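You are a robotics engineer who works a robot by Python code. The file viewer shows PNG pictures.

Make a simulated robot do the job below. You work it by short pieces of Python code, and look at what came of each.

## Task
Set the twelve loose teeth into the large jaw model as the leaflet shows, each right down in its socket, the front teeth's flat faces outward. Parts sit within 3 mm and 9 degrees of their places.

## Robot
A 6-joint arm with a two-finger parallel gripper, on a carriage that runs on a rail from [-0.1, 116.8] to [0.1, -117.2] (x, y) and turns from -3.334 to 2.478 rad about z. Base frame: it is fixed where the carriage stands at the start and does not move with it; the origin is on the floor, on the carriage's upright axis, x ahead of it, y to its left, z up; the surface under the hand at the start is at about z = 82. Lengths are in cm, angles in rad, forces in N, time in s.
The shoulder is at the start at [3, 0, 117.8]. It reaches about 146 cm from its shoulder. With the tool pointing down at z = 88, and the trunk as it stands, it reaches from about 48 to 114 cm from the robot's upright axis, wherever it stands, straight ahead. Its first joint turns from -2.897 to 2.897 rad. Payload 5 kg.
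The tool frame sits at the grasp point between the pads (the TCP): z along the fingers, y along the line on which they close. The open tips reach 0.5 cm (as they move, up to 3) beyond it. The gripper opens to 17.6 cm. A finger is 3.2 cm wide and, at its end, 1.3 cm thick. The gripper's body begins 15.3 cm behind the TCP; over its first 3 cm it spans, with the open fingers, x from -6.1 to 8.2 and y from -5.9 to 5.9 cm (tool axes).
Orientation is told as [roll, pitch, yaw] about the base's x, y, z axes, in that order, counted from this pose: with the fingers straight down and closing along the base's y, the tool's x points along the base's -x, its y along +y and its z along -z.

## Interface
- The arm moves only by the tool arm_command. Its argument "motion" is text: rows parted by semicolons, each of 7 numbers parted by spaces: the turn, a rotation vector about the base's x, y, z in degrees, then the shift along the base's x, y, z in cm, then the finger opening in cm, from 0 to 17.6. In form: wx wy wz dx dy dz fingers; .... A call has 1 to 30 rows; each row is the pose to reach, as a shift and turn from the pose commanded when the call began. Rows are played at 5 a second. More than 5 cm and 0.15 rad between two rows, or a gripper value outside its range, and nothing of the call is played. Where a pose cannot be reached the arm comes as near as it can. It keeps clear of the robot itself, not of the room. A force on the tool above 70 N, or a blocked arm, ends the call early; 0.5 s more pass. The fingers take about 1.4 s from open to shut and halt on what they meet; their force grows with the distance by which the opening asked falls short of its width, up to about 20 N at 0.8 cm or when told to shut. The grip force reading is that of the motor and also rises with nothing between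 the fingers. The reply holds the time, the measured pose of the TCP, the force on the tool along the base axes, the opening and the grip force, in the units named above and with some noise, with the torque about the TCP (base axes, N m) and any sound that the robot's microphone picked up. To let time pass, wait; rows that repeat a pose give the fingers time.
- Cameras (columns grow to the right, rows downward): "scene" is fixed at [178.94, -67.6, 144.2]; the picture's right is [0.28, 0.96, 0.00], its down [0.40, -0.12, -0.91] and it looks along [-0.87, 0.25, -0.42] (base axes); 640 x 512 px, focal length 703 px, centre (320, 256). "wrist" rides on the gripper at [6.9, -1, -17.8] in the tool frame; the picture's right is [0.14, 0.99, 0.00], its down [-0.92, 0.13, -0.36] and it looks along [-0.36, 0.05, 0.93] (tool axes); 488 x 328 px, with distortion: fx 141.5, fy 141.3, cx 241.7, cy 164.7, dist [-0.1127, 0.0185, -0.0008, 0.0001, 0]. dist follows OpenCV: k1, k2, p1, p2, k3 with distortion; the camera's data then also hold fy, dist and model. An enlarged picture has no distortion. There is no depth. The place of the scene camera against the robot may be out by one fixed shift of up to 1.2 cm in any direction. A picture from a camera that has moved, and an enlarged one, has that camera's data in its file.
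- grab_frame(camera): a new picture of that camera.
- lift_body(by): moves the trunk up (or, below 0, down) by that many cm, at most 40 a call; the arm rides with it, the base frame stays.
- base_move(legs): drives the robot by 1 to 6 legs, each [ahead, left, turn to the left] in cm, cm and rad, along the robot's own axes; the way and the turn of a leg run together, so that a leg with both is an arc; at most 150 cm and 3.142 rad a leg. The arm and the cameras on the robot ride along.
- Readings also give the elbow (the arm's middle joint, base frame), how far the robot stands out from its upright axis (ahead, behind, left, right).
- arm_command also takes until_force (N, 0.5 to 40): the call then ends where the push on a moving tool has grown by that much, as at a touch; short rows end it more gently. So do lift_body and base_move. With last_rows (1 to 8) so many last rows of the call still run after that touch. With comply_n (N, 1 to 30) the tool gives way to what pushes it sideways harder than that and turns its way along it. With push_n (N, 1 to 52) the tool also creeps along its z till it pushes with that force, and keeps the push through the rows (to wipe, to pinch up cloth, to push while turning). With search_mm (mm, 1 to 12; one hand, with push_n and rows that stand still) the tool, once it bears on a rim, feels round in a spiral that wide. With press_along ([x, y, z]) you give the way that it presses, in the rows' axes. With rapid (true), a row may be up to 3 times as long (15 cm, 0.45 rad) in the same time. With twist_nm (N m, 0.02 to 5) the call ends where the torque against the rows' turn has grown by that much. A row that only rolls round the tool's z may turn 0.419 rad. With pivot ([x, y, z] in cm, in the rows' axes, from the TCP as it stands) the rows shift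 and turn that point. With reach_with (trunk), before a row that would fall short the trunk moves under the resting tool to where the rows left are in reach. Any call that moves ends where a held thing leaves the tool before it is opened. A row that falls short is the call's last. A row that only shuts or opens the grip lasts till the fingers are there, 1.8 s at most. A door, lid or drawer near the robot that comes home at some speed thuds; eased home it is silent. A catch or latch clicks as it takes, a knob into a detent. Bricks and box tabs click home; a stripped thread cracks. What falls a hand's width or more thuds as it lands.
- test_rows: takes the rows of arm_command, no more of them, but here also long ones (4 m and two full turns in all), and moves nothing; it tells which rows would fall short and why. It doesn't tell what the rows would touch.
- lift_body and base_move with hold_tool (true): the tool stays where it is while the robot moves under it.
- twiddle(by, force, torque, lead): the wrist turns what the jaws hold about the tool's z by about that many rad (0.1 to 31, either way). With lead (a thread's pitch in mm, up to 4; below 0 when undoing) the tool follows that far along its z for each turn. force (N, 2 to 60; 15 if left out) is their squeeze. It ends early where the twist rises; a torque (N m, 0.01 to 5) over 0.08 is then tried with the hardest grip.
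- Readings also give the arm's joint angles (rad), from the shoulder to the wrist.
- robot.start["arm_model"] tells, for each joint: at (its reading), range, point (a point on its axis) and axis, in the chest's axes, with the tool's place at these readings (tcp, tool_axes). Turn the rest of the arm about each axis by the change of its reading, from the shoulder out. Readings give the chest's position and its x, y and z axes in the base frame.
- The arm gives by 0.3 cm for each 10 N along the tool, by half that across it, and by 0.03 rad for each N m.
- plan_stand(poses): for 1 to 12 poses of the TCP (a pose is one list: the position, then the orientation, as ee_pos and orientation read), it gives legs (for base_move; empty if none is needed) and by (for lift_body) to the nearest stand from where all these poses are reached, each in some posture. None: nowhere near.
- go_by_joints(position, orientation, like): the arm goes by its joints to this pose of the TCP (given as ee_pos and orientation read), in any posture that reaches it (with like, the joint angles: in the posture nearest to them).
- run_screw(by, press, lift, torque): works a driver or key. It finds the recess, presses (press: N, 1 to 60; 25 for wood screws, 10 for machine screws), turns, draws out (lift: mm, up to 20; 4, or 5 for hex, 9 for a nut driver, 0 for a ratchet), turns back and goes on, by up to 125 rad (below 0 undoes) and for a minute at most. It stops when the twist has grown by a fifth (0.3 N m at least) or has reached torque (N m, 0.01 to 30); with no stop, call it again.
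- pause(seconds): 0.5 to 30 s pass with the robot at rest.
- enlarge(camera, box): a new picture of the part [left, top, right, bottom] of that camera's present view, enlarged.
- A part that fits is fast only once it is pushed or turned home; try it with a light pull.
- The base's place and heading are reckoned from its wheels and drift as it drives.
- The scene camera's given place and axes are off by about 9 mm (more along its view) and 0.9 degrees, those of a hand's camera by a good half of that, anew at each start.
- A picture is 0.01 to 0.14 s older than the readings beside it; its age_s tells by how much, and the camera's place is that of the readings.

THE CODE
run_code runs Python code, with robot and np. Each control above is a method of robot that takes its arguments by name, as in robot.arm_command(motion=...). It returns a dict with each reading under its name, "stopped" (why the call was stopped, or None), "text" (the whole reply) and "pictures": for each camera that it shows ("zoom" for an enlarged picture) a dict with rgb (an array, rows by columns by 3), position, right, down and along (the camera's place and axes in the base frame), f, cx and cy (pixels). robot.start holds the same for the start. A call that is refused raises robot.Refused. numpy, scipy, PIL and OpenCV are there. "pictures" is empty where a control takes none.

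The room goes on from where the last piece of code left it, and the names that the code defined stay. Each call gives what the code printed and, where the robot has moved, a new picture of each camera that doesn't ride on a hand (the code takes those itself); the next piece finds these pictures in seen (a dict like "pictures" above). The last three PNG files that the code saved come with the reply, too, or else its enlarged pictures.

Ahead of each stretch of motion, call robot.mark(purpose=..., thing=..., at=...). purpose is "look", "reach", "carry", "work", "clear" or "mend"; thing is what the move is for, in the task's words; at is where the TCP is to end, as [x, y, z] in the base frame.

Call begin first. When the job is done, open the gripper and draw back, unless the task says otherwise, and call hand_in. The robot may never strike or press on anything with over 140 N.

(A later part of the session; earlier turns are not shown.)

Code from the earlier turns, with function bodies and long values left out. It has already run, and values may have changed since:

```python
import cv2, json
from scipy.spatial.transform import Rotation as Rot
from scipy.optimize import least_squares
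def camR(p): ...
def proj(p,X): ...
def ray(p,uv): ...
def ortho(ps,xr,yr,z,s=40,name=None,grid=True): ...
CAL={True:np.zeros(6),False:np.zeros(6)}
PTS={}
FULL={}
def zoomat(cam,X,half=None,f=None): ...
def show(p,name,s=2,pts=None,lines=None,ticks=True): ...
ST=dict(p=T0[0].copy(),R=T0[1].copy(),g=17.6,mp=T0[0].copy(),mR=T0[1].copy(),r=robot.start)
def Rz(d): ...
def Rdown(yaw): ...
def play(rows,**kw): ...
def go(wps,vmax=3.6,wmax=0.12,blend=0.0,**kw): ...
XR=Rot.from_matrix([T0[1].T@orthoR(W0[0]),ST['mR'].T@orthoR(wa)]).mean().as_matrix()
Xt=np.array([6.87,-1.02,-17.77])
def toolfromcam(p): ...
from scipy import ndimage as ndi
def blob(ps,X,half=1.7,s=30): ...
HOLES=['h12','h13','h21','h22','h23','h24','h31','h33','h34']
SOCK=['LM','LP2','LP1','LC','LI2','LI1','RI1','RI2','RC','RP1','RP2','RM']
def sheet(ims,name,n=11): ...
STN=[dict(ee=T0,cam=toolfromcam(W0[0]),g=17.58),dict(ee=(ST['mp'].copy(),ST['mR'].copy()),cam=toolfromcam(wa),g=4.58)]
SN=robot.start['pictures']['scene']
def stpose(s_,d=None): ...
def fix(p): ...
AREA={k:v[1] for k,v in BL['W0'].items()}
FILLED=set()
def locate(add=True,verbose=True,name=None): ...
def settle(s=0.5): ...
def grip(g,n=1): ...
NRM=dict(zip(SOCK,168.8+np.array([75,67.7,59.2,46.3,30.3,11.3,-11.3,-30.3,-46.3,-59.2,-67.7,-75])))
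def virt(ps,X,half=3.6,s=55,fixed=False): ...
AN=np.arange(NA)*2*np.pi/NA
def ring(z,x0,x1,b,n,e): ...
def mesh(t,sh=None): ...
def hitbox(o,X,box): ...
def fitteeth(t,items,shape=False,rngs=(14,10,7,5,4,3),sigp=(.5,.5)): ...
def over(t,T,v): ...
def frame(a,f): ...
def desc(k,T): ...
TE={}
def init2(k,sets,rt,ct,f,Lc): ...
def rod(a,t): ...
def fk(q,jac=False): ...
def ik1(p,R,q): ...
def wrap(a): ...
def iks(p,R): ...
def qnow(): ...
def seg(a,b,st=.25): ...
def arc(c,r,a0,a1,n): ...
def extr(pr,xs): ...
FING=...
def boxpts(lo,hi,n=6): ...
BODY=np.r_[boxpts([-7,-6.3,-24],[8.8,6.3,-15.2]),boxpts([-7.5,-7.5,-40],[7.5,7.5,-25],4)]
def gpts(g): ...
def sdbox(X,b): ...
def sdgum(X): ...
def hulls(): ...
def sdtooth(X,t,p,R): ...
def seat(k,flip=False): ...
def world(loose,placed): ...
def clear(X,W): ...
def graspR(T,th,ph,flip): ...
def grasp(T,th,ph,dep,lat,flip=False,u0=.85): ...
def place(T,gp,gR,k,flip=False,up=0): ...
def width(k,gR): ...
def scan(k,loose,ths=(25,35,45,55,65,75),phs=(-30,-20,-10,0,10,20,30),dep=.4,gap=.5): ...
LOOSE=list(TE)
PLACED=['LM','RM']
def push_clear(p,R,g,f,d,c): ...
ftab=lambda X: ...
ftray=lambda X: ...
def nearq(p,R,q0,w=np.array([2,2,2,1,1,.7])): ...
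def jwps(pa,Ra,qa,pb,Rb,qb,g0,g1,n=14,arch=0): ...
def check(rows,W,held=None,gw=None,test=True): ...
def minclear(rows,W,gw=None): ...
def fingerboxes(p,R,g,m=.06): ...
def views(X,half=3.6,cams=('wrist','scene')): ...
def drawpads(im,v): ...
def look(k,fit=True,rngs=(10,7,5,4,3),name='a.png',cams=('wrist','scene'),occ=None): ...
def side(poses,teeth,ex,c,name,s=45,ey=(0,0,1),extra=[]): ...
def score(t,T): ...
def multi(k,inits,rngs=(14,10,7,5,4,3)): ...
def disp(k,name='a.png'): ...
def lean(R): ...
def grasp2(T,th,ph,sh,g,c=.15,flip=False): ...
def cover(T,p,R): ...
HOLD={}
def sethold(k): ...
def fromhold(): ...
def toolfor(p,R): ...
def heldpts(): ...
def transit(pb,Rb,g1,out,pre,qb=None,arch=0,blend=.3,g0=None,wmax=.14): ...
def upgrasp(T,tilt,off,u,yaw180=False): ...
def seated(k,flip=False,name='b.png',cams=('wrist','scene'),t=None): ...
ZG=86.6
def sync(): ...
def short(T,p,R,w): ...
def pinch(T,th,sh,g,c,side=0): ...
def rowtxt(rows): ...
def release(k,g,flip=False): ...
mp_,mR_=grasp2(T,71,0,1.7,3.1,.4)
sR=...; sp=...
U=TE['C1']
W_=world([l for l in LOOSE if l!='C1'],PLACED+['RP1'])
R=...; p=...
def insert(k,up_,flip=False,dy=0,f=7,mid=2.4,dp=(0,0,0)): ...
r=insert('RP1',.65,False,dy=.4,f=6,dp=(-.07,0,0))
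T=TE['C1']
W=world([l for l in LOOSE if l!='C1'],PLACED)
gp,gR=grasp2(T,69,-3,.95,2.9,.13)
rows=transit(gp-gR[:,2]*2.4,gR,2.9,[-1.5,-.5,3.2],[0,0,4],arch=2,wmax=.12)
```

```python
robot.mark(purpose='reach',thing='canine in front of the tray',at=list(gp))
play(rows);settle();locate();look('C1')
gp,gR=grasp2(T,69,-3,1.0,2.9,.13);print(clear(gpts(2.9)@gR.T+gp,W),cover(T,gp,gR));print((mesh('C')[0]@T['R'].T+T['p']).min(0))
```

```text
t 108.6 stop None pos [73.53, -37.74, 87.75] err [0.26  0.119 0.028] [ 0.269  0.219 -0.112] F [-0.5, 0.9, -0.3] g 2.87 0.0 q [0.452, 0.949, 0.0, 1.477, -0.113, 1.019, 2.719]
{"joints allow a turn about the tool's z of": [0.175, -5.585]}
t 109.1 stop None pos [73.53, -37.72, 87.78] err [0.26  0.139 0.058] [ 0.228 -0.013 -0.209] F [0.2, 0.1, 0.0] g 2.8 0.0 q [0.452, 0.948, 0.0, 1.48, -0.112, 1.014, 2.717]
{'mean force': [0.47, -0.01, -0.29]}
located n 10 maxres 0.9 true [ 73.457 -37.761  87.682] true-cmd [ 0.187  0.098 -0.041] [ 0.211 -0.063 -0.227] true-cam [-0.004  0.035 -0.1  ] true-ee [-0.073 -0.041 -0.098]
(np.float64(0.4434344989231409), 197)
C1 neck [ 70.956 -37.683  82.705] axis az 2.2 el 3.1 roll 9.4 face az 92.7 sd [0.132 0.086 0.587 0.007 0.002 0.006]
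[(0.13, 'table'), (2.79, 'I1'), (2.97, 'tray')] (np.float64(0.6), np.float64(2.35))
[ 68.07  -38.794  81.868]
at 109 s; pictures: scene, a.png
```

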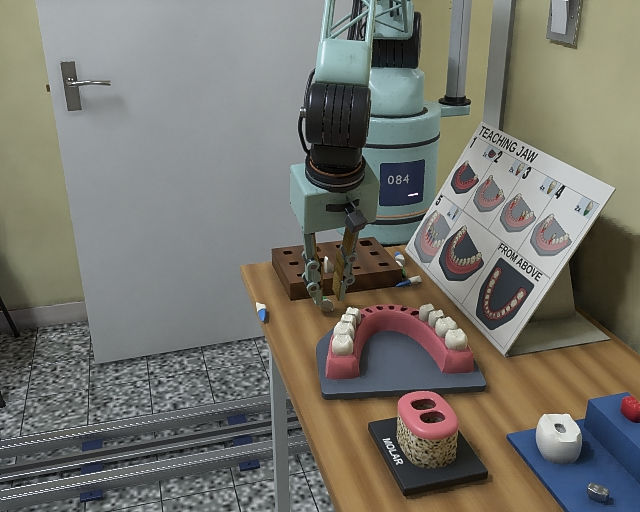

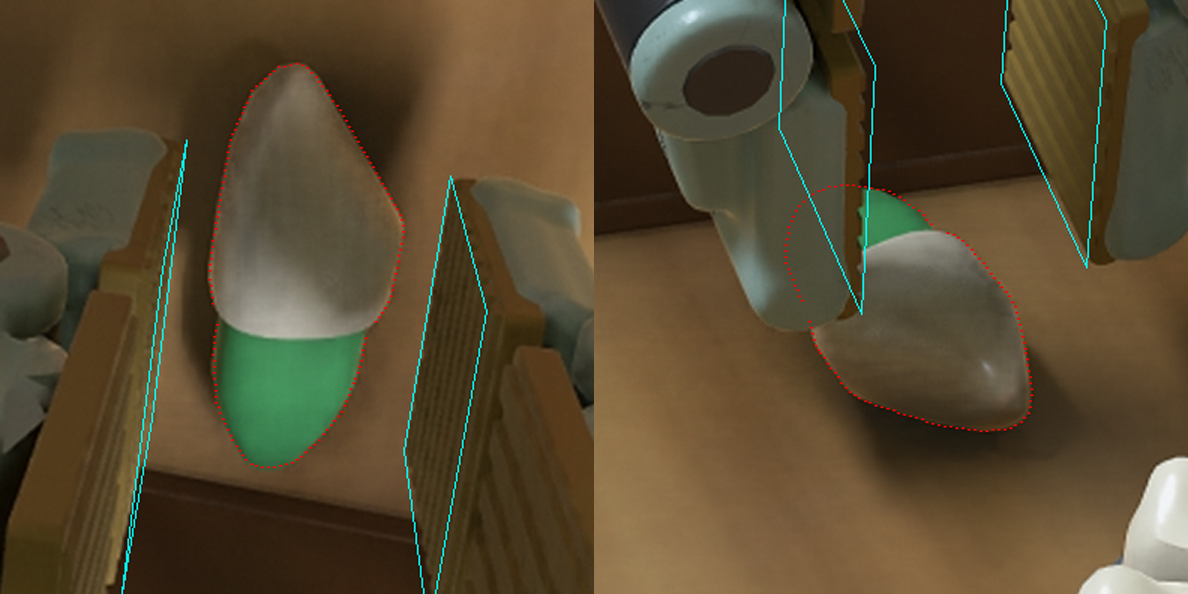

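```python
gp,gR=grasp2(T,72,-1,.95,2.9,.1);print(cover(T,gp,gR));sync()
r=go([(gp-gR[:,2]*1.5,gR,2.9),(gp,gR,2.9)],vmax=1.0,until_force=6)
assert not r['stopped']
grip(0);locate();look('C1');sethold('C1')
LOOSE.remove('C1');W=world(LOOSE,PLACED);sp,sR=seat('RC');p,R=toolfor(sp+[0,0,3.7],sR);print(lean(R),iks(p,R))
rows=transit(p,R,0,[0,0,7],[0,0,1.5],arch=2.5,wmax=.12);check(rows,W,heldpts(),2.2)
```

```text
(np.float64(0.05), np.float64(2.45))
t 110.8 stop None pos [72.53, -37.68, 85.44] err [ 0.081 -0.011  0.137] [-0.287  0.181 -0.084] F [0.2, 1.0, -0.2] g 2.8 0.1 q [0.45, 0.939, 0.0, 1.56, -0.143, 0.888, 2.756]
{"joints allow a turn about the tool's z of": [0.175, -5.76]}
t 111.6 stop None pos [72.52, -37.67, 85.43] err [ 0.071 -0.001  0.127] [-0.287  0.181 -0.084] F [0.2, 0.1, 0.3] g 2.25 19.8 q [0.45, 0.939, 0.0, 1.56, -0.143, 0.888, 2.756]
{'mean force': [-0.14, 0.24, 0.18], "joints allow a turn about the tool's z of": [0.175, -5.76]}
located n 11 maxres 1.1 true [ 72.492 -37.714  85.398] true-cmd [ 0.043 -0.045  0.095] [-0.21   0.128 -0.131] true-cam [0.051 0.11  0.002] true-ee [-0.028 -0.044 -0.032]
(np.float64(0.4549112910609581), 170)
C1 neck [ 70.955 -37.707  82.712] axis az 1.8 el 2.8 roll 11.6 face az 92.4 sd [0.156 0.091 0.881 0.007 0.003 0.007]
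in hand: neck [-0.788 -0.027  2.992] axis [ 0.952  0.005 -0.306] face [-0.052 -0.982 -0.179] cover (np.float64(0.4), np.float64(2.5)) short 0.92
202 [array([0.663, 1.003, 2.098, 2.09 , 1.24 , 0.032])]
24 rows; clearance [('h-gum', (0.82, 23)), ('h-RP1', (0.83, 23)), ('table', (1.28, 0)), ('RP1', (2.01, 23)), ('h-RP2', (2.03, 23)), ('I1', (2.21, 23))] max dq 0.18 limit margin 0.26 end q [0.663 1.003 2.098 2.09  1.24  0.032]
every row is in reach
at 112 s; pictures: scene, a.png
```

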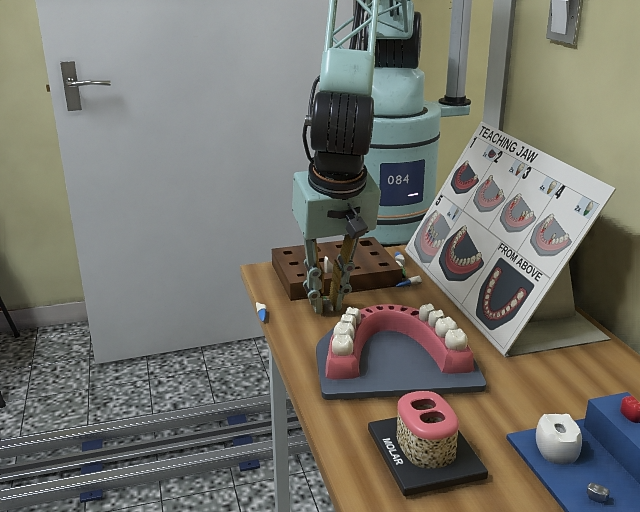

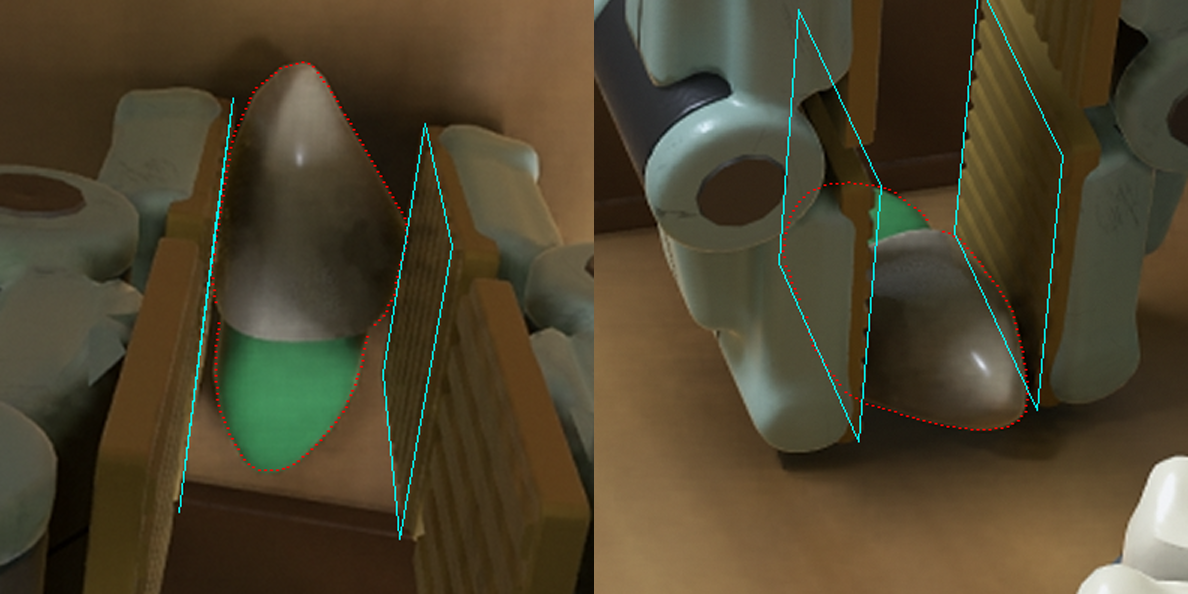

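```python
robot.mark(purpose='carry',thing='canine',at=list(toolfor(sp+[0,0,.9],sR)[0]))
play(rows);settle();locate();fromhold();look('C1');sethold('C1');print(T['p']-sp)
for up_ in(.7,.9,1.1):
    p,R=toolfor(sp+[0,0,up_],sR);print(up_,clear(gpts(2.2)@R.T+p,W))
```

```text
t 116.8 stop None pos [82.52, -27.47, 92.04] err [-0.033 -0.059  0.076] [ 0.019  0.148 -0.016] F [0.6, 0.6, 0.2] g 2.25 19.2 q [0.663, 1.0, 0.0, 2.1, 2.087, 1.237, 0.033]
{"joints allow a turn about the tool's z of": [2.967, -2.967]}
t 117.3 stop None pos [82.54, -27.45, 92.06] err [-0.013 -0.039  0.096] [-0.025  0.253  0.099] F [0.0, -0.1, 0.9] g 2.25 19.6 q [0.663, 0.998, 0.0, 2.1, 2.087, 1.234, 0.035]
{'mean force': [-0.12, -0.08, 0.14]}
located n 0 maxres 0.0 true [ 82.504 -27.563  92.085] true-cmd [-0.05  -0.153  0.12 ] [-0.021  0.263  0.072] true-cam [ 0.018  0.049 -0.012] true-ee [-0.036 -0.113  0.025]
(np.float64(0.5640525323871519), 219)
C1 neck [ 85.015 -26.535  90.358] axis az -14.3 el 89.0 roll 48.0 face az 123.7 sd [0.141 0.12  0.878 0.007 0.002 0.007]
in hand: neck [-0.801 -0.028  3.115] axis [ 0.955  0.013 -0.297] face [-0.049 -0.978 -0.202] cover (np.float64(0.8), np.float64(2.5)) short 0.89
[ 0.046 -0.108  3.758]
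0.7 [(-0.04, 'I1'), (-0.04, 'gum'), (1.24, 'tray')]
0.9 [(0.02, 'I1'), (0.16, 'gum'), (1.34, 'RP1')]
1.1 [(0.09, 'I1'), (0.36, 'gum'), (1.38, 'RP1')]
at 117 s; pictures: scene, a.png
```

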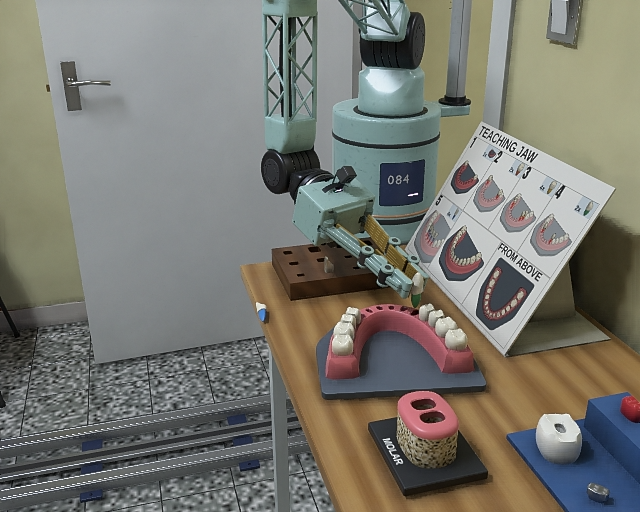

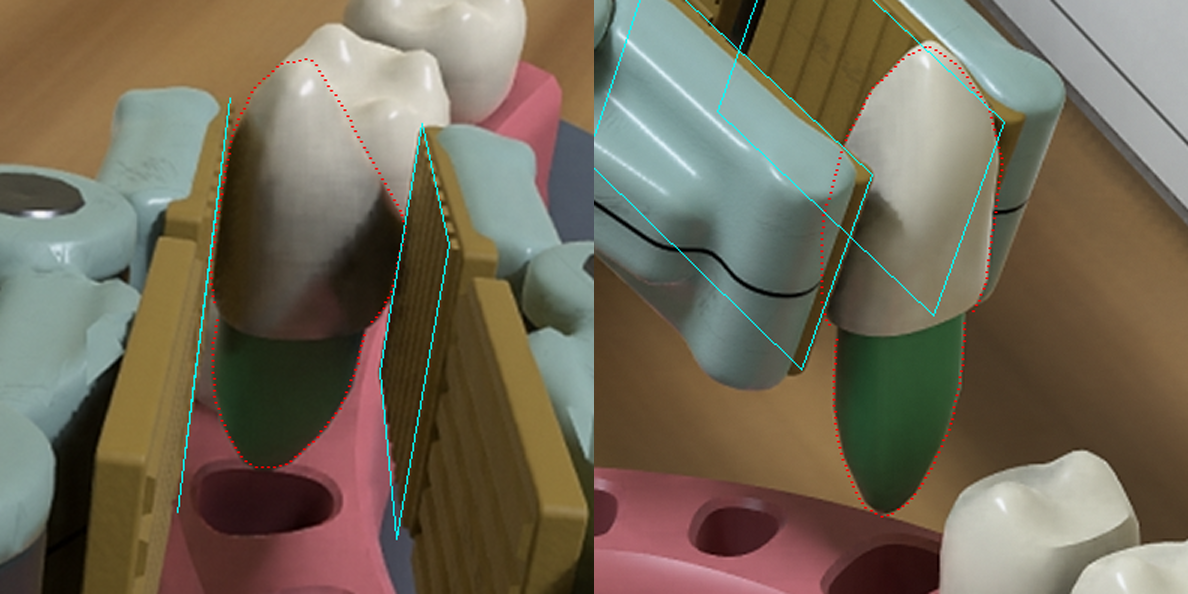

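```python
p,R=toolfor(sp+[0,0,.9],sR);V=mesh('I')[0]@TE['I1']['R'].T+TE['I1']['p'];L=(V-p)@R;print('I1 top in tool',L[L[:,0].argmax()])
def boxlines(lo,hi,p,R):
    c=boxpts(lo,hi,2);return [np.array([a,b])@R.T+p for i,a in enumerate(c) for b in c[i+1:] if (a!=b).sum()==1]
a=zoomat('scene',ST['tp']-ST['tR'][:,2]*17-[0,0,3],11);show(a,'a.png',1.6,lines=boxlines([-6.1,-5.9,-24],[4,5.9,-15.3],ST['tp'],ST['tR']))
def capsobs():
    """dark hinge caps in the scene picture -> list of (tool point, measured ray)"""
    g=ST['r']['grip_width'];p,R=ST['tp'],ST['tR'];S=fix(SN);out=[];ims=[]
    sx=np.sign((S['position']-p)@R[:,0])
    for sy in(1,-1):
        for y,z in((1.79,-1.57),(1.92,-6.57)):
            l=np.array([sx*1.73,sy*(g/2+y),z]);X=p+R@l;v=virt([zoomat('scene',X,1.6)],X,1.2,60)
            gr=cv2.GaussianBlur(v['rgb'][...,1].astype(np.float32),(0,0),1);c=gr.shape[0]//2
            cir=X+.85*(np.cos(AN)[:,None]*R[:,1]+np.sin(AN)[:,None]*R[:,2]);uv=np.round(proj(v,cir)).astype(int);bg=np.median(gr[uv[:,1],uv[:,0]]);fg=gr[c-2:c+3,c-2:c+3].mean()
            lab,_=ndi.label(gr<(bg+fg)/2);m=ndi.binary_fill_holes(lab==lab[c,c]);ar=m.sum()/3600/abs(v['along']@R[:,0]);cy,cx=ndi.center_of_mass(m)
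            im=v['rgb'].copy();im[m^ndi.binary_erosion(m)]=(255,0,0);ims.append(im)
            if fg<bg*.8 and .6<ar<.95: out.append((l,ray(v,(cx,cy))));print('cap',l,'shift',(np.array([cx,cy])-v['cx'])/60,round(ar,2))
    return out,ims
o,ims=capsobs();sheet(ims,'b.png',4)
z=zoomat('wrist',PTS['RC'],2.5);L=ring(0,-1,.9,.63,2.4,.17)@sR.T+PTS['RC'];show(z,'c.png',2,lines=[np.r_[L,L[:1]]],pts=[PTS['RI2']])
```

```text
I1 top in tool [ -6.579   1.321 -18.048]
at 117 s; pictures: a.png, b.png, c.png
```

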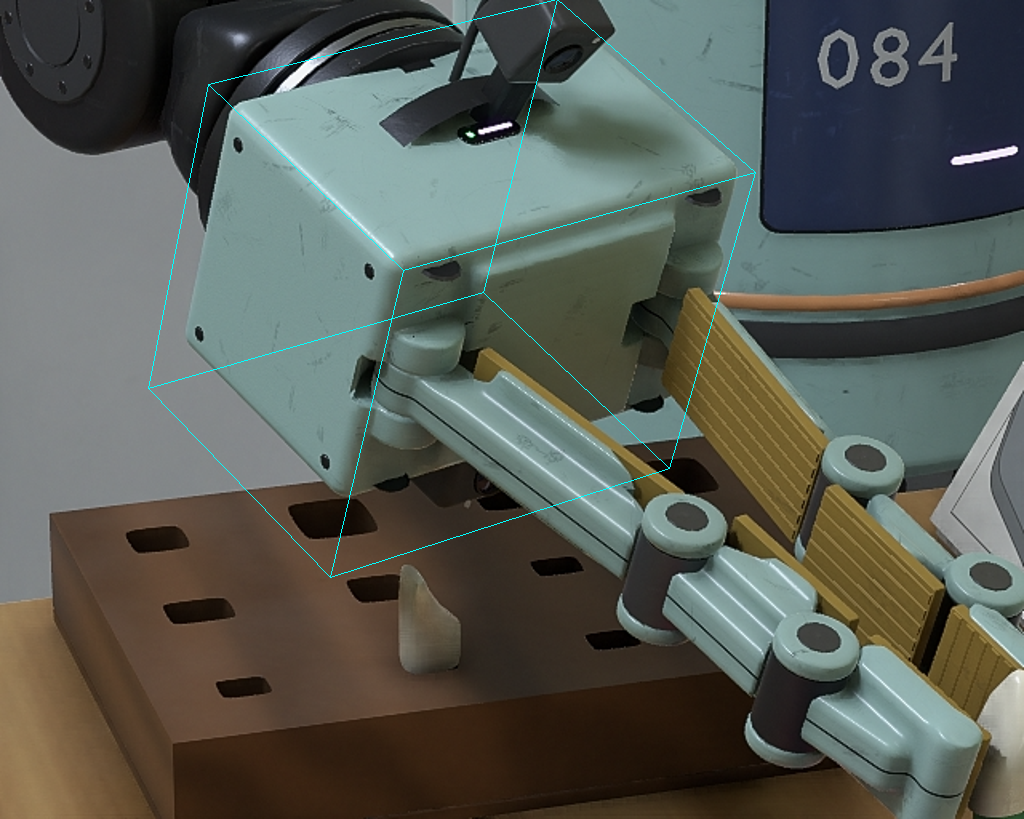

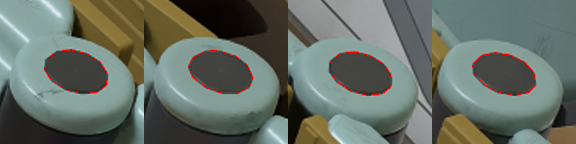

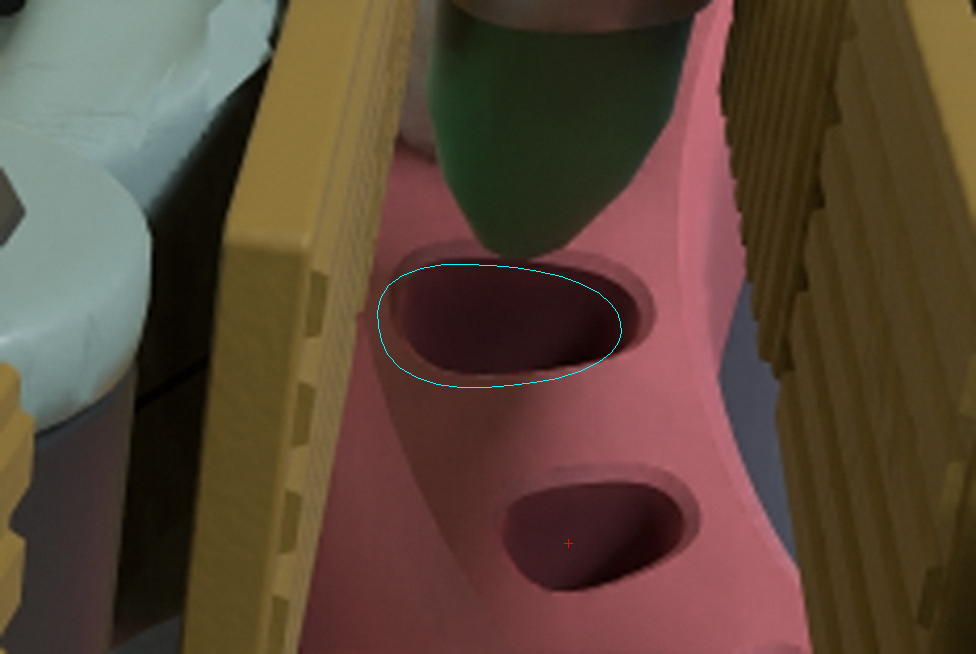

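```python
OUT={}
for k in SOCK:
    a0,a1,b,n,e=dict(M=(-1.16,1.16,1.36,2.6,0),P=(-.86,.86,.87,2.2,0),C=(-1,.9,.63,2.4,.17),I=(-.75,.67,.48,2.4,.2))[k[1]]
    L=ring(0,a0,a1,b,n,e)@Rz(NRM[k]).T;t=np.roll(L,-1,0)-np.roll(L,1,0);N=np.c_[t[:,1],-t[:,0]];OUT[k]=(L[:,:2],N/np.linalg.norm(N,axis=1,keepdims=True))
def rim(fz,k,s=40,half=1.9):
    X=PTS[k];im=ortho([fz],[X[0]-half,X[0]+half],[X[1]-half,X[1]+half],X[2],s=s);g=cv2.GaussianBlur(np.log(im[...,0].astype(np.float32)+8),(0,0),1.5)
    gx,gy=np.gradient(g);L,N=OUT[k];o=np.arange(-16,16.1,.5);A,B=np.meshgrid(o,o,indexing='ij')
    U=(A.reshape(-1,1)+(L[:,0]+half)*s).astype(np.float32);V=(B.reshape(-1,1)+(L[:,1]+half)*s).astype(np.float32)
    G=cv2.remap(gx,V,U,1)*N[:,0]+cv2.remap(gy,V,U,1)*N[:,1];sc=np.sqrt(np.clip(G,0,.2)).mean(1);j=sc.argmax()
    fr=(G[j]>.025).mean();vis=im.copy()
    for u,v in zip(U[j],V[j]): vis[int(round(u)),int(round(v))]=(0,255,0)
    return X+[A.ravel()[j]/s,B.ravel()[j]/s,0],fr,vis
def capsobs(p,R):
    g=ST['r']['grip_width'];S=fix(SN);out=[];ims=[];d=S['position']-p;cs=d@R[:,0]/np.linalg.norm(d);sx=np.sign(cs)
    if abs(cs)<.4 or g>5.5: return out,ims
    for sy in(1,-1):
        for y,z in((1.79,-1.57),(1.92,-6.57)):
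            l=np.array([sx*1.73,sy*(g/2+y),z]);X=p+R@l;v=virt([zoomat('scene',X,1.6)],X,1.2,60)
            gr=cv2.GaussianBlur(v['rgb'][...,1].astype(np.float32),(0,0),1);c=gr.shape[0]//2
            cir=X+.85*(np.cos(AN)[:,None]*R[:,1]+np.sin(AN)[:,None]*R[:,2]);uv=np.round(proj(v,cir)).astype(int);bg=np.median(gr[uv[:,1],uv[:,0]]);fg=gr[c-2:c+3,c-2:c+3].mean()
            lab,_=ndi.label(gr<(bg+fg)/2);m=ndi.binary_fill_holes(lab==lab[c,c]);ar=m.sum()/3600/abs(v['along']@R[:,0]);cy,cx=ndi.center_of_mass(m)
            if fg<bg*.8 and .85<ar<1.15: out.append((l,ray(v,(cx,cy))))
    return out,ims
def locate(add=True,verbose=True,name=None):
    pw=robot.grab_frame(camera='wrist')['pictures']['wrist'];FULL['wrist']=pw
    s_=dict(ee=(ST['mp'].copy(),ST['mR'].copy()),cam=toolfromcam(pw),g=ST['r']['grip_width'],d=np.zeros(6))
    q=fix(pw);obs=[];ims=[];fb=fingerboxes(*s_['cam'],s_['g'],0)[:-1]
    for k in HOLES+SOCK:
        if k in FILLED: continue
        X=PTS[k];c=(X-q['position'])@camR(q);d=X-q['position']
        if c[2]<5 or np.hypot(c[0],c[1])/c[2]>1.7 or -d[2]/np.linalg.norm(d)<0.3 or any(hitbox(q['position'],X[None].copy(),b)[0] for b in fb): continue
        uv=proj(q,X+np.array([[a,b,0] for a in(-2.1,2.1) for b in(-2.1,2.1)]));lo,hi=uv.min(0)-1,uv.max(0)+1
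        if lo[0]<0 or lo[1]<0 or hi[0]>488 or hi[1]>328: continue
        try: z=robot.enlarge(camera='wrist',box=[int(lo[0]),int(lo[1]),int(np.ceil(hi[0])),int(np.ceil(hi[1]))])['pictures']['zoom']
        except robot.Refused as e: continue
        fz=fix(z);b=blob([fz],X,half=1.9)
        if b is None or not(0.87<b[1]/AREA[k]<1.1) or np.linalg.norm(b[0]-X)>0.8:
            if k[0]=='h': continue
            b=rim(fz,k)
            if b[1]<.75: continue
        c=(b[0]-fz['position'])@camR(fz);obs.append((k,c[:2]/c[2],.015 if k[0]=='h' else .025));ims.append(b[2])
    if name and ims: sheet(ims,name)
    caps=capsobs(*s_['cam'])[0] if len(obs)<7 else [];Sp=fix(SN)['position']
    def res(d):
        p,R=stpose(s_,d);out=[d[:3]/.002,d[3:]/.1,(p-s_['ee'][0])/.1,Rot.from_matrix(R@s_['ee'][1].T).as_rotvec()/.002]
        for k,xy,sg in obs:
            c=(((PTS[k]-p)@R-Xt)@XR-CAL[True][3:])@Rot.from_rotvec(CAL[True][:3]).as_matrix();out.append((c[:2]-xy*c[2])/sg)
        for l,dv in caps: out.append(np.cross(p+R@l-Sp,dv)/.06)
        return np.concatenate(out)
    s=least_squares(res,np.zeros(6),loss='soft_l1',f_scale=1.5);s_['d']=s.x;STN.append(s_)
    rr=np.abs(s.fun[12:]);p,R=stpose(s_);ST['tp'],ST['tR']=p,R
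    if verbose: print('located n',len(obs),len(caps),'maxres %.1f'%(rr.max() if len(rr) else 0),'true',p,'true-cmd',p-ST['p'],np.degrees(Rot.from_matrix(R@ST['R'].T).as_rotvec()),'true-cam',s.x[3:],'true-ee',p-ST['mp'])
    return p,R
def seat(k,flip=False): return np.r_[PTS[k][:2],ZG]-Rz(NRM[k])[:,0]*(.045 if k[1] in 'CI' else 0),Rz(NRM[k]+(180 if flip else 0))
sp,sR=seat('RC');locate(name='b.png');fromhold();look('C1');sethold('C1');print(T['p']-sp)
```

```text
located n 3 4 maxres 1.3 true [ 82.411 -27.46   92.016] true-cmd [-0.142 -0.05   0.052] [-0.009  0.264  0.083] true-cam [-0.075  0.152 -0.08 ] true-ee [-0.129 -0.01  -0.044]
(np.float64(0.4954287847503158), 223)
C1 neck [ 84.868 -26.456  90.317] axis az -25.2 el 89.3 roll 58.7 face az 123.4 sd [0.126 0.102 0.642 0.005 0.002 0.005]
in hand: neck [-0.794 -0.024  3.05 ] axis [ 0.953  0.012 -0.302] face [-0.049 -0.979 -0.195] cover (np.float64(0.6), np.float64(2.5)) short 0.91
[-0.125  0.008  3.717]
at 117 s; pictures: b.png, a.png
```

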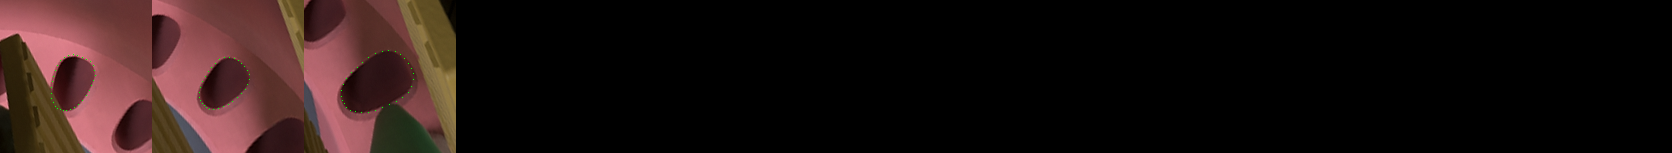

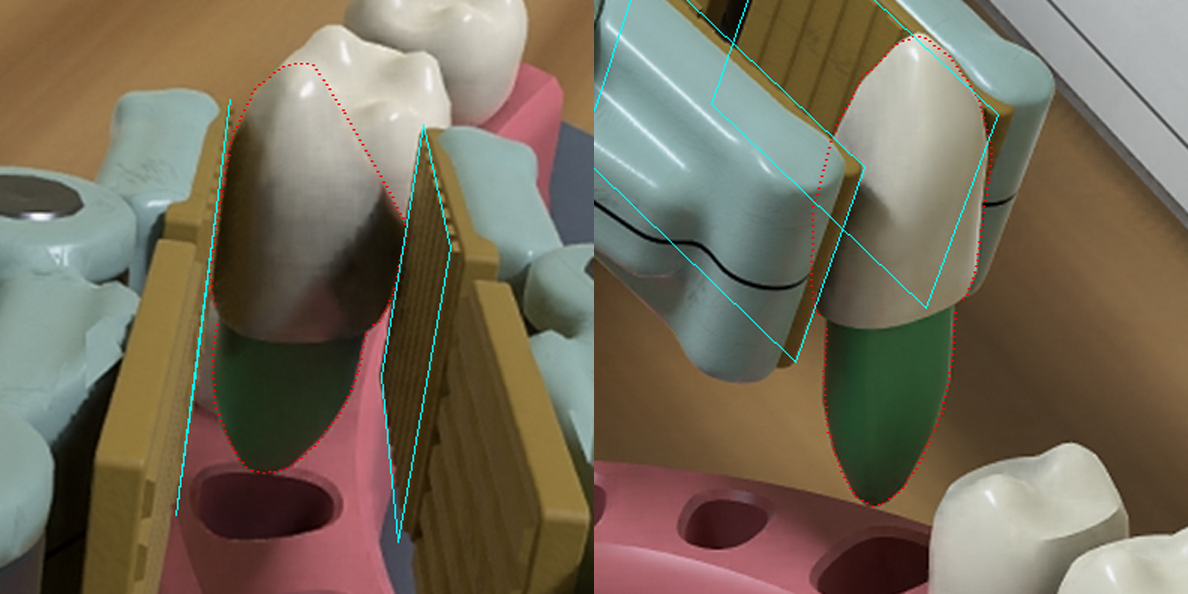

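```python
def insert2(k,up_,dp=(0,0,0),f=6,dR=None,mid=2.5):
    T=TE[HOLD['k']];sp,sR=seat(k);sync();R=T['R'] if dR is None else dR@T['R']
    e=toolfor(sp+dp+[0,0,up_],R);robot.mark(purpose='work',thing=dict(P='premolar',C='canine',I='incisor')[k[1]],at=list(e[0]))
    r=go([toolfor(sp+dp+[0,0,mid],R)+(0,),e+(0,)],vmax=.5,until_force=f);locate();fromhold();print('neck - seat',T['p']-sp);return r
r=insert2('RC',1.05,(-.05,0,0),5)
assert not r['stopped'] and np.linalg.norm((T['p']-sp)[:2])<.25
release('RC',3.0)
a=zoomat('scene',TE['I1']['p']+[0,0,2],4);show(a,'a.png',1)
```

```text
t 119.3 stop None pos [82.65, -27.4, 89.38] err [0.164 0.069 0.031] [ 0.    -0.004 -0.044] F [0.2, 1.3, 0.1] g 2.25 19.7 q [0.661, 1.042, 0.0, 2.08, 2.094, 1.246, 0.014]
{"joints allow a turn about the tool's z of": [2.967, -2.967]}
located n 1 4 maxres 0.7 true [ 82.64  -27.532  89.386] true-cmd [ 0.154 -0.063  0.037] [-0.006 -0.026 -0.056] true-cam [ 0.01  -0.036 -0.026] true-ee [-0.01  -0.132  0.006]
neck - seat [ 0.106 -0.066  1.088]
t 120.1 stop None pos [82.79, -27.57, 89.35] err [ 0.304 -0.101  0.001] [0.049 0.016 0.005] F [0.4, 0.6, -0.1] g 2.89 0.1 q [0.663, 1.042, 0.0, 2.079, 2.091, 1.246, 0.016]
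{'mean force': [-0.08, 0.56, 0.11], "joints allow a turn about the tool's z of": [2.967, -2.967]}
located n 2 4 maxres 2.0 true [ 82.618 -27.616  89.327] true-cmd [ 0.132 -0.147 -0.022] [ 0.001 -0.008  0.028] true-cam [-0.062  0.027 -0.161] true-ee [-0.172 -0.046 -0.023]
RC offset [0.069 0.018 0.023] turn [-0.191 -3.041 -6.425] sd [0.809 0.354 2.205 0.02  0.01  0.008] (np.float64(0.5559986763278584), 115)
at 120 s; pictures: scene, b.png, a.png
```

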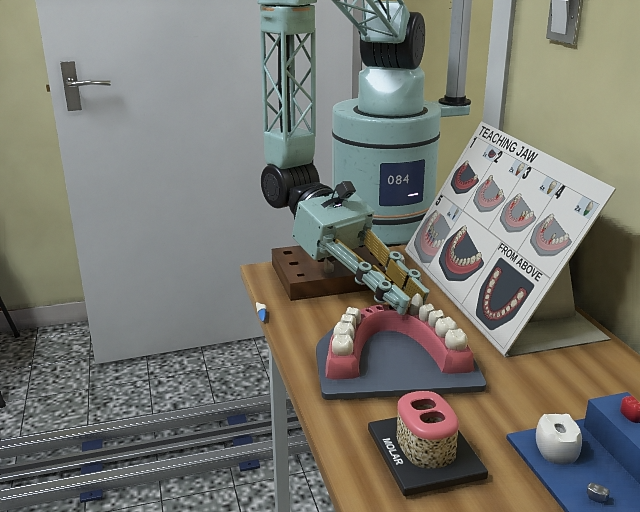

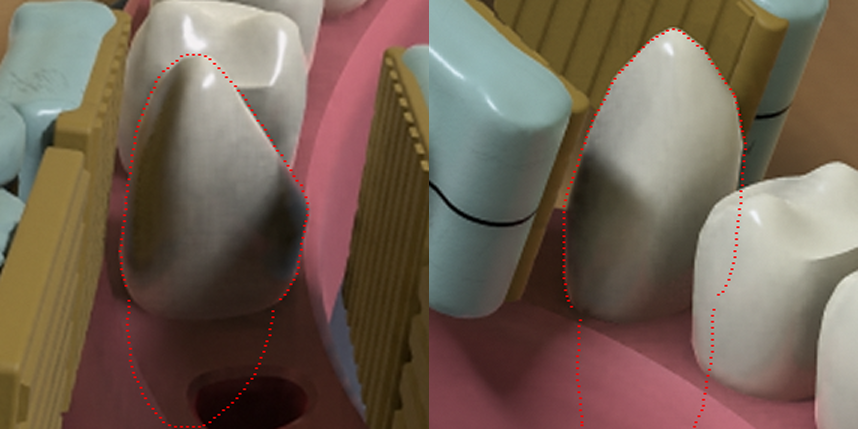

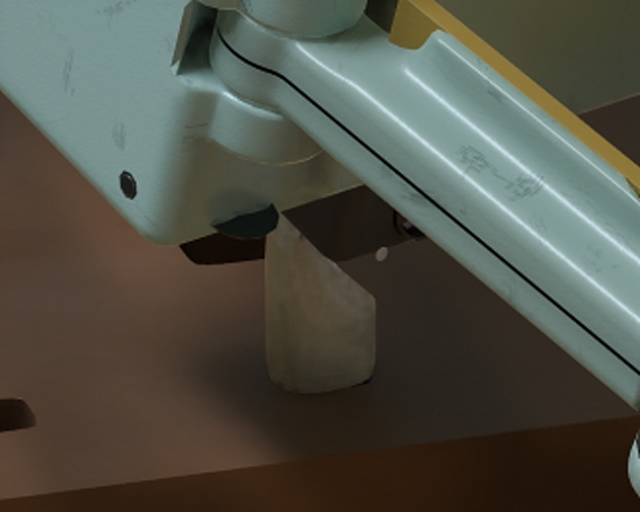

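```python
T=TE['C2'];W=world(LOOSE,PLACED)
tp_=np.array([61.7,-19.7,84.11+2.95]);Rv=Rdown(0)
print(clear(gpts(0)@Rv.T+tp_,W))
rows=transit(tp_+[0,0,1.3],Rv,0,[-1.5,-.5,4.2],[0,-1,5],arch=2,wmax=.14);check(rows,W)
assert minclear(rows,W)[0]>.15
robot.mark(purpose='reach',thing='canine against the tray wall',at=list(tp_))
play(rows);settle();locate();look('C2');look('I4',name='c.png')
```

```text
[(-0.01, 'C2'), (0.17, 'tray'), (1.2, 'I4')]
26 rows; clearance [('tray', (0.49, 25)), ('RC', (0.6, 0)), ('I1', (0.97, 0)), ('C2', (1.28, 25)), ('gum', (1.35, 0)), ('RP1', (2.0, 0))] max dq 0.16 limit margin 0.39 end q [ 0.324  0.68   2.175 -0.     0.287 -0.324]
every row is in reach
t 125.7 stop None pos [61.92, -19.6, 88.43] err [0.22 0.1  0.07] [0.172 0.057 0.115] F [0.0, 0.3, -0.6] g 0.0 15.6 q [0.325, 0.679, 0.0, 2.168, 0.012, 0.298, -0.339]
{"joints allow a turn about the tool's z of": [3.316, -2.618]}
t 126.2 stop None pos [61.93, -19.62, 88.44] err [0.23 0.08 0.08] [0.286 0.058 0.114] F [-0.3, -1.0, -0.7] g 0.0 15.0 q [0.325, 0.679, 0.0, 2.168, 0.014, 0.297, -0.34]
{'mean force': [-0.13, -0.05, 0.17]}
located n 8 0 maxres 0.6 true [ 61.86  -19.75   88.466] true-cmd [ 0.16  -0.05   0.106] [0.3   0.086 0.126] true-cam [-0.015 -0.047  0.007] true-ee [-0.07  -0.13   0.026]
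(np.float64(0.5133610687912131), 84)
C2 neck [ 62.792 -20.197  82.969] axis az 177.9 el -2.4 roll 79.2 face az -104.2 sd [0.185 0.3   1.883 0.01  0.01  0.008]
(np.float64(0.05088786714668801), 154)
I4 neck [ 56.242 -17.753  82.565] axis az -11.6 el 1.0 roll 8.8 face az 78.6 sd [0.635 0.067 0.642 0.005 0.004 0.023]
at 126 s; pictures: scene, a.png, c.png
```

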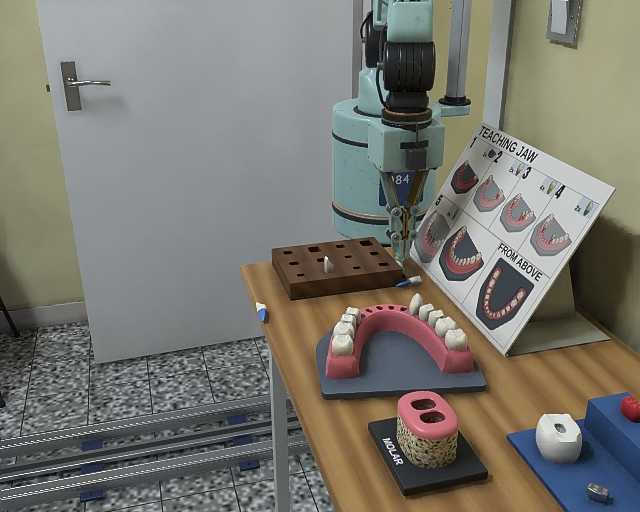

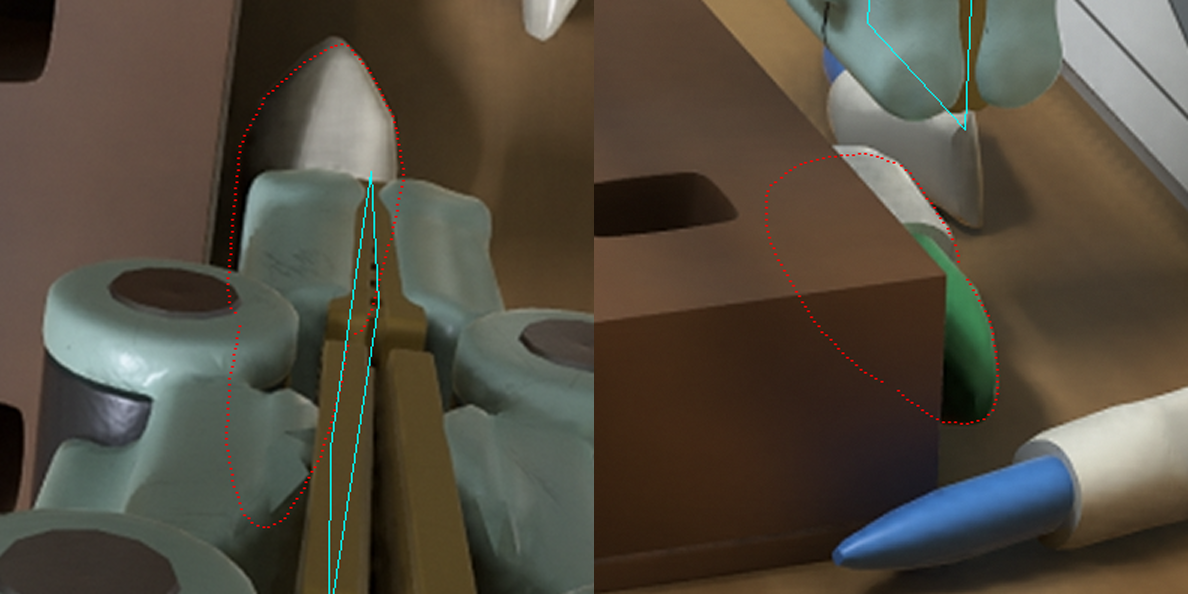

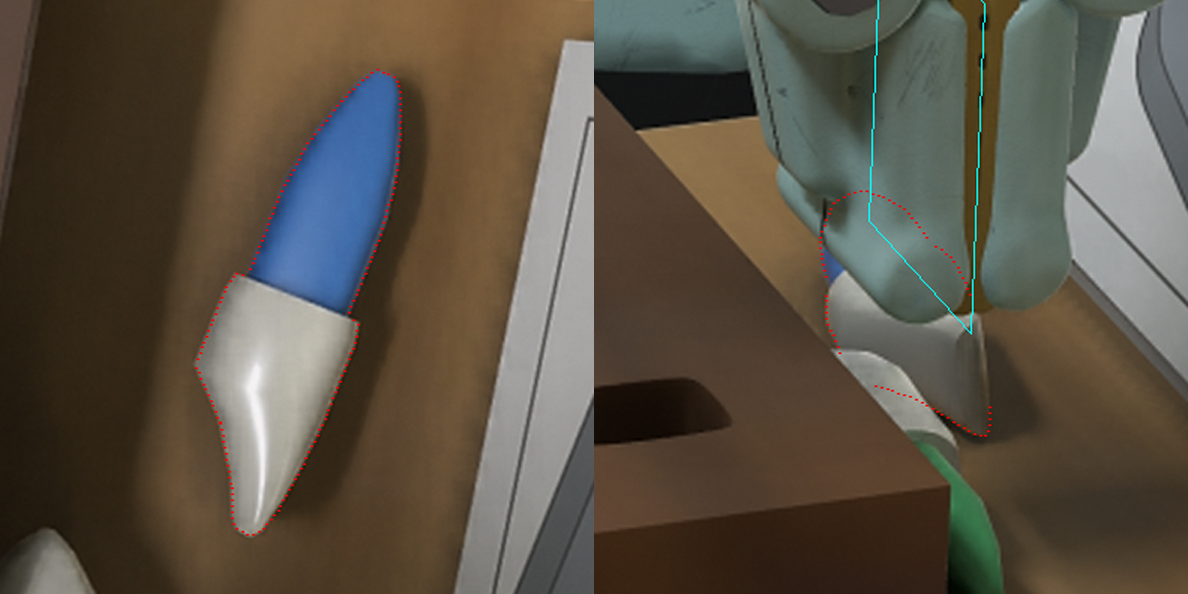

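```python
def dzg(g): return np.sqrt(10.8**2-(g/2-1.9)**2)-10.8-.03
def gpts(g): F=FING+[0,g/2,dzg(g)];return np.r_[F,F*[1,-1,1],BODY]
TE['C2'].update(p=np.array([62.65,-20.26,83.01]),R=frame([-1,0,0],[0,0,1]))
sync();robot.mark(purpose='work',thing='canine against the tray wall',at=[61.8,-16.6,86.7])
r=go([([61.8,-19.75,87.4],Rv,0),([61.8,-19.75,86.55],Rv,0)],vmax=.3,until_force=3);locate();look('C2',fit=False)
```

```text
t 128.5 stop stopped in row 9: the force on the tool changed by as much as was asked; the commanded pose now lies on the row's line, as far along as the tool got pos [61.71, -19.77, 86.92] err [-0.09 -0.02  0.37] [-0.172  0.286  0.172] F [0.0, -0.1, -0.2] g 0.0 15.2 q [0.321, 0.703, 0.0, 2.175, -0.017, 0.267, -0.305]
{"joints allow a turn about the tool's z of": [3.316, -2.618], 'stopped in row 9': "the force on the tool changed by as much as was asked; the commanded pose now lies on the row's line, as far along as the tool got"}
located n 8 0 maxres 0.5 true [ 61.678 -19.726  86.874] true-cmd [-0.032  0.044 -0.046] [ 0.014 -0.009 -0.046] true-cam [ 0.083 -0.003  0.032] true-ee [-0.032  0.044 -0.046]
C2 neck [ 62.65 -20.26  83.01] axis az 180.0 el 0.0 roll 90.0 face az 0.0 sd [0.185 0.3   1.883 0.01  0.01  0.008]
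at 128 s; pictures: scene, a.png
```

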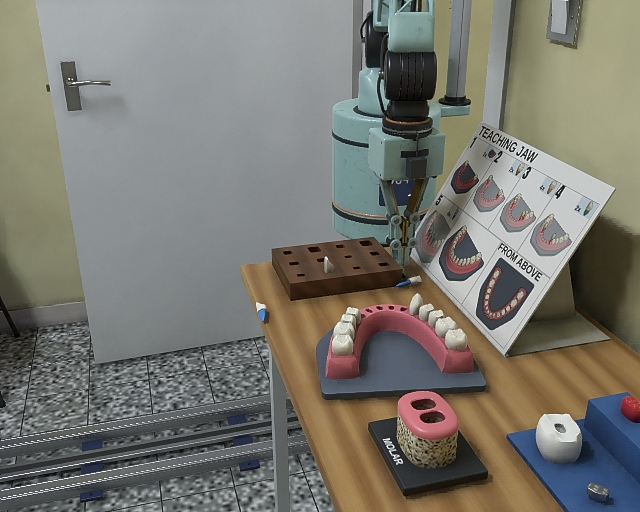

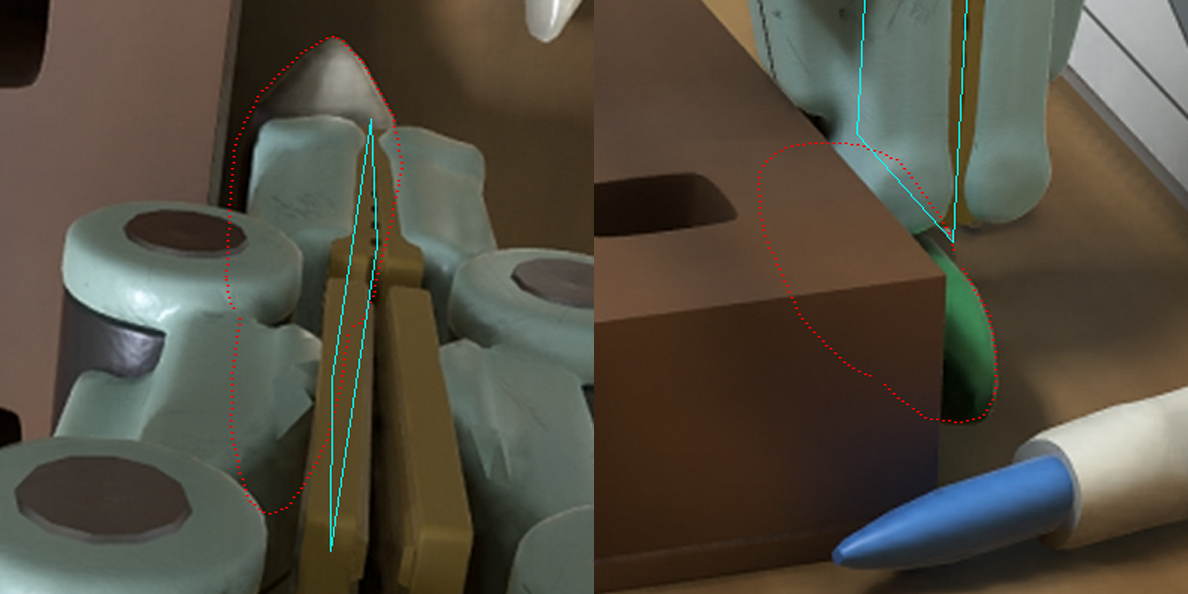

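```python
sync();p0=ST['p'].copy()
rows=[(p0+[0,y,0],ST['R'],0) for y in np.r_[0.03,np.linspace(.12,2.6,17)]]
r=play(rows,push_n=4);print(r['text'][-300:]);locate();sync()
TE['C2']['p']=TE['C2']['p']+[0,1.4,0];look('C2',fit=False)
```

```text
t 132.4 stop None pos [61.83, -17.08, 85.87] err [ 0.152  0.046 -1.004] [-0.014  0.009  0.046] F [1.1, 0.4, 0.9] g 0.0 15.7 q [0.279, 0.712, 0.0, 2.19, -0.021, 0.243, -0.26]
{"joints allow a turn about the tool's z of": [3.316, -2.793]}
ts allow a turn about the tool's z of: [3.316, -2.793]
trunk travel left (down, up): [-14.5, 20.5]
robot x, y, heading: [0.3, 0.12, -0.003]
stands out: [68.2, 24.7, 139.8, 140.2]
chest position: [0.01, -0.02, 117.7]
chest axes: [[1.0, 0.0001, -0.0001], [-0.0001, 1.0, -0.0001], [0.0001, 0.0001, 1.0]]
located n 11 0 maxres 0.7 true [ 61.8   -17.077  86.048] true-cmd [ 0.122  0.049 -0.826] [-0.037 -0.033 -0.022] true-cam [ 0.051 -0.06  -0.042] true-ee [-0.03   0.003  0.178]
C2 neck [ 62.65 -18.86  83.01] axis az 180.0 el 0.0 roll 90.0 face az 0.0 sd [0.185 0.3   1.883 0.01  0.01  0.008]
at 133 s; pictures: scene, a.png
```

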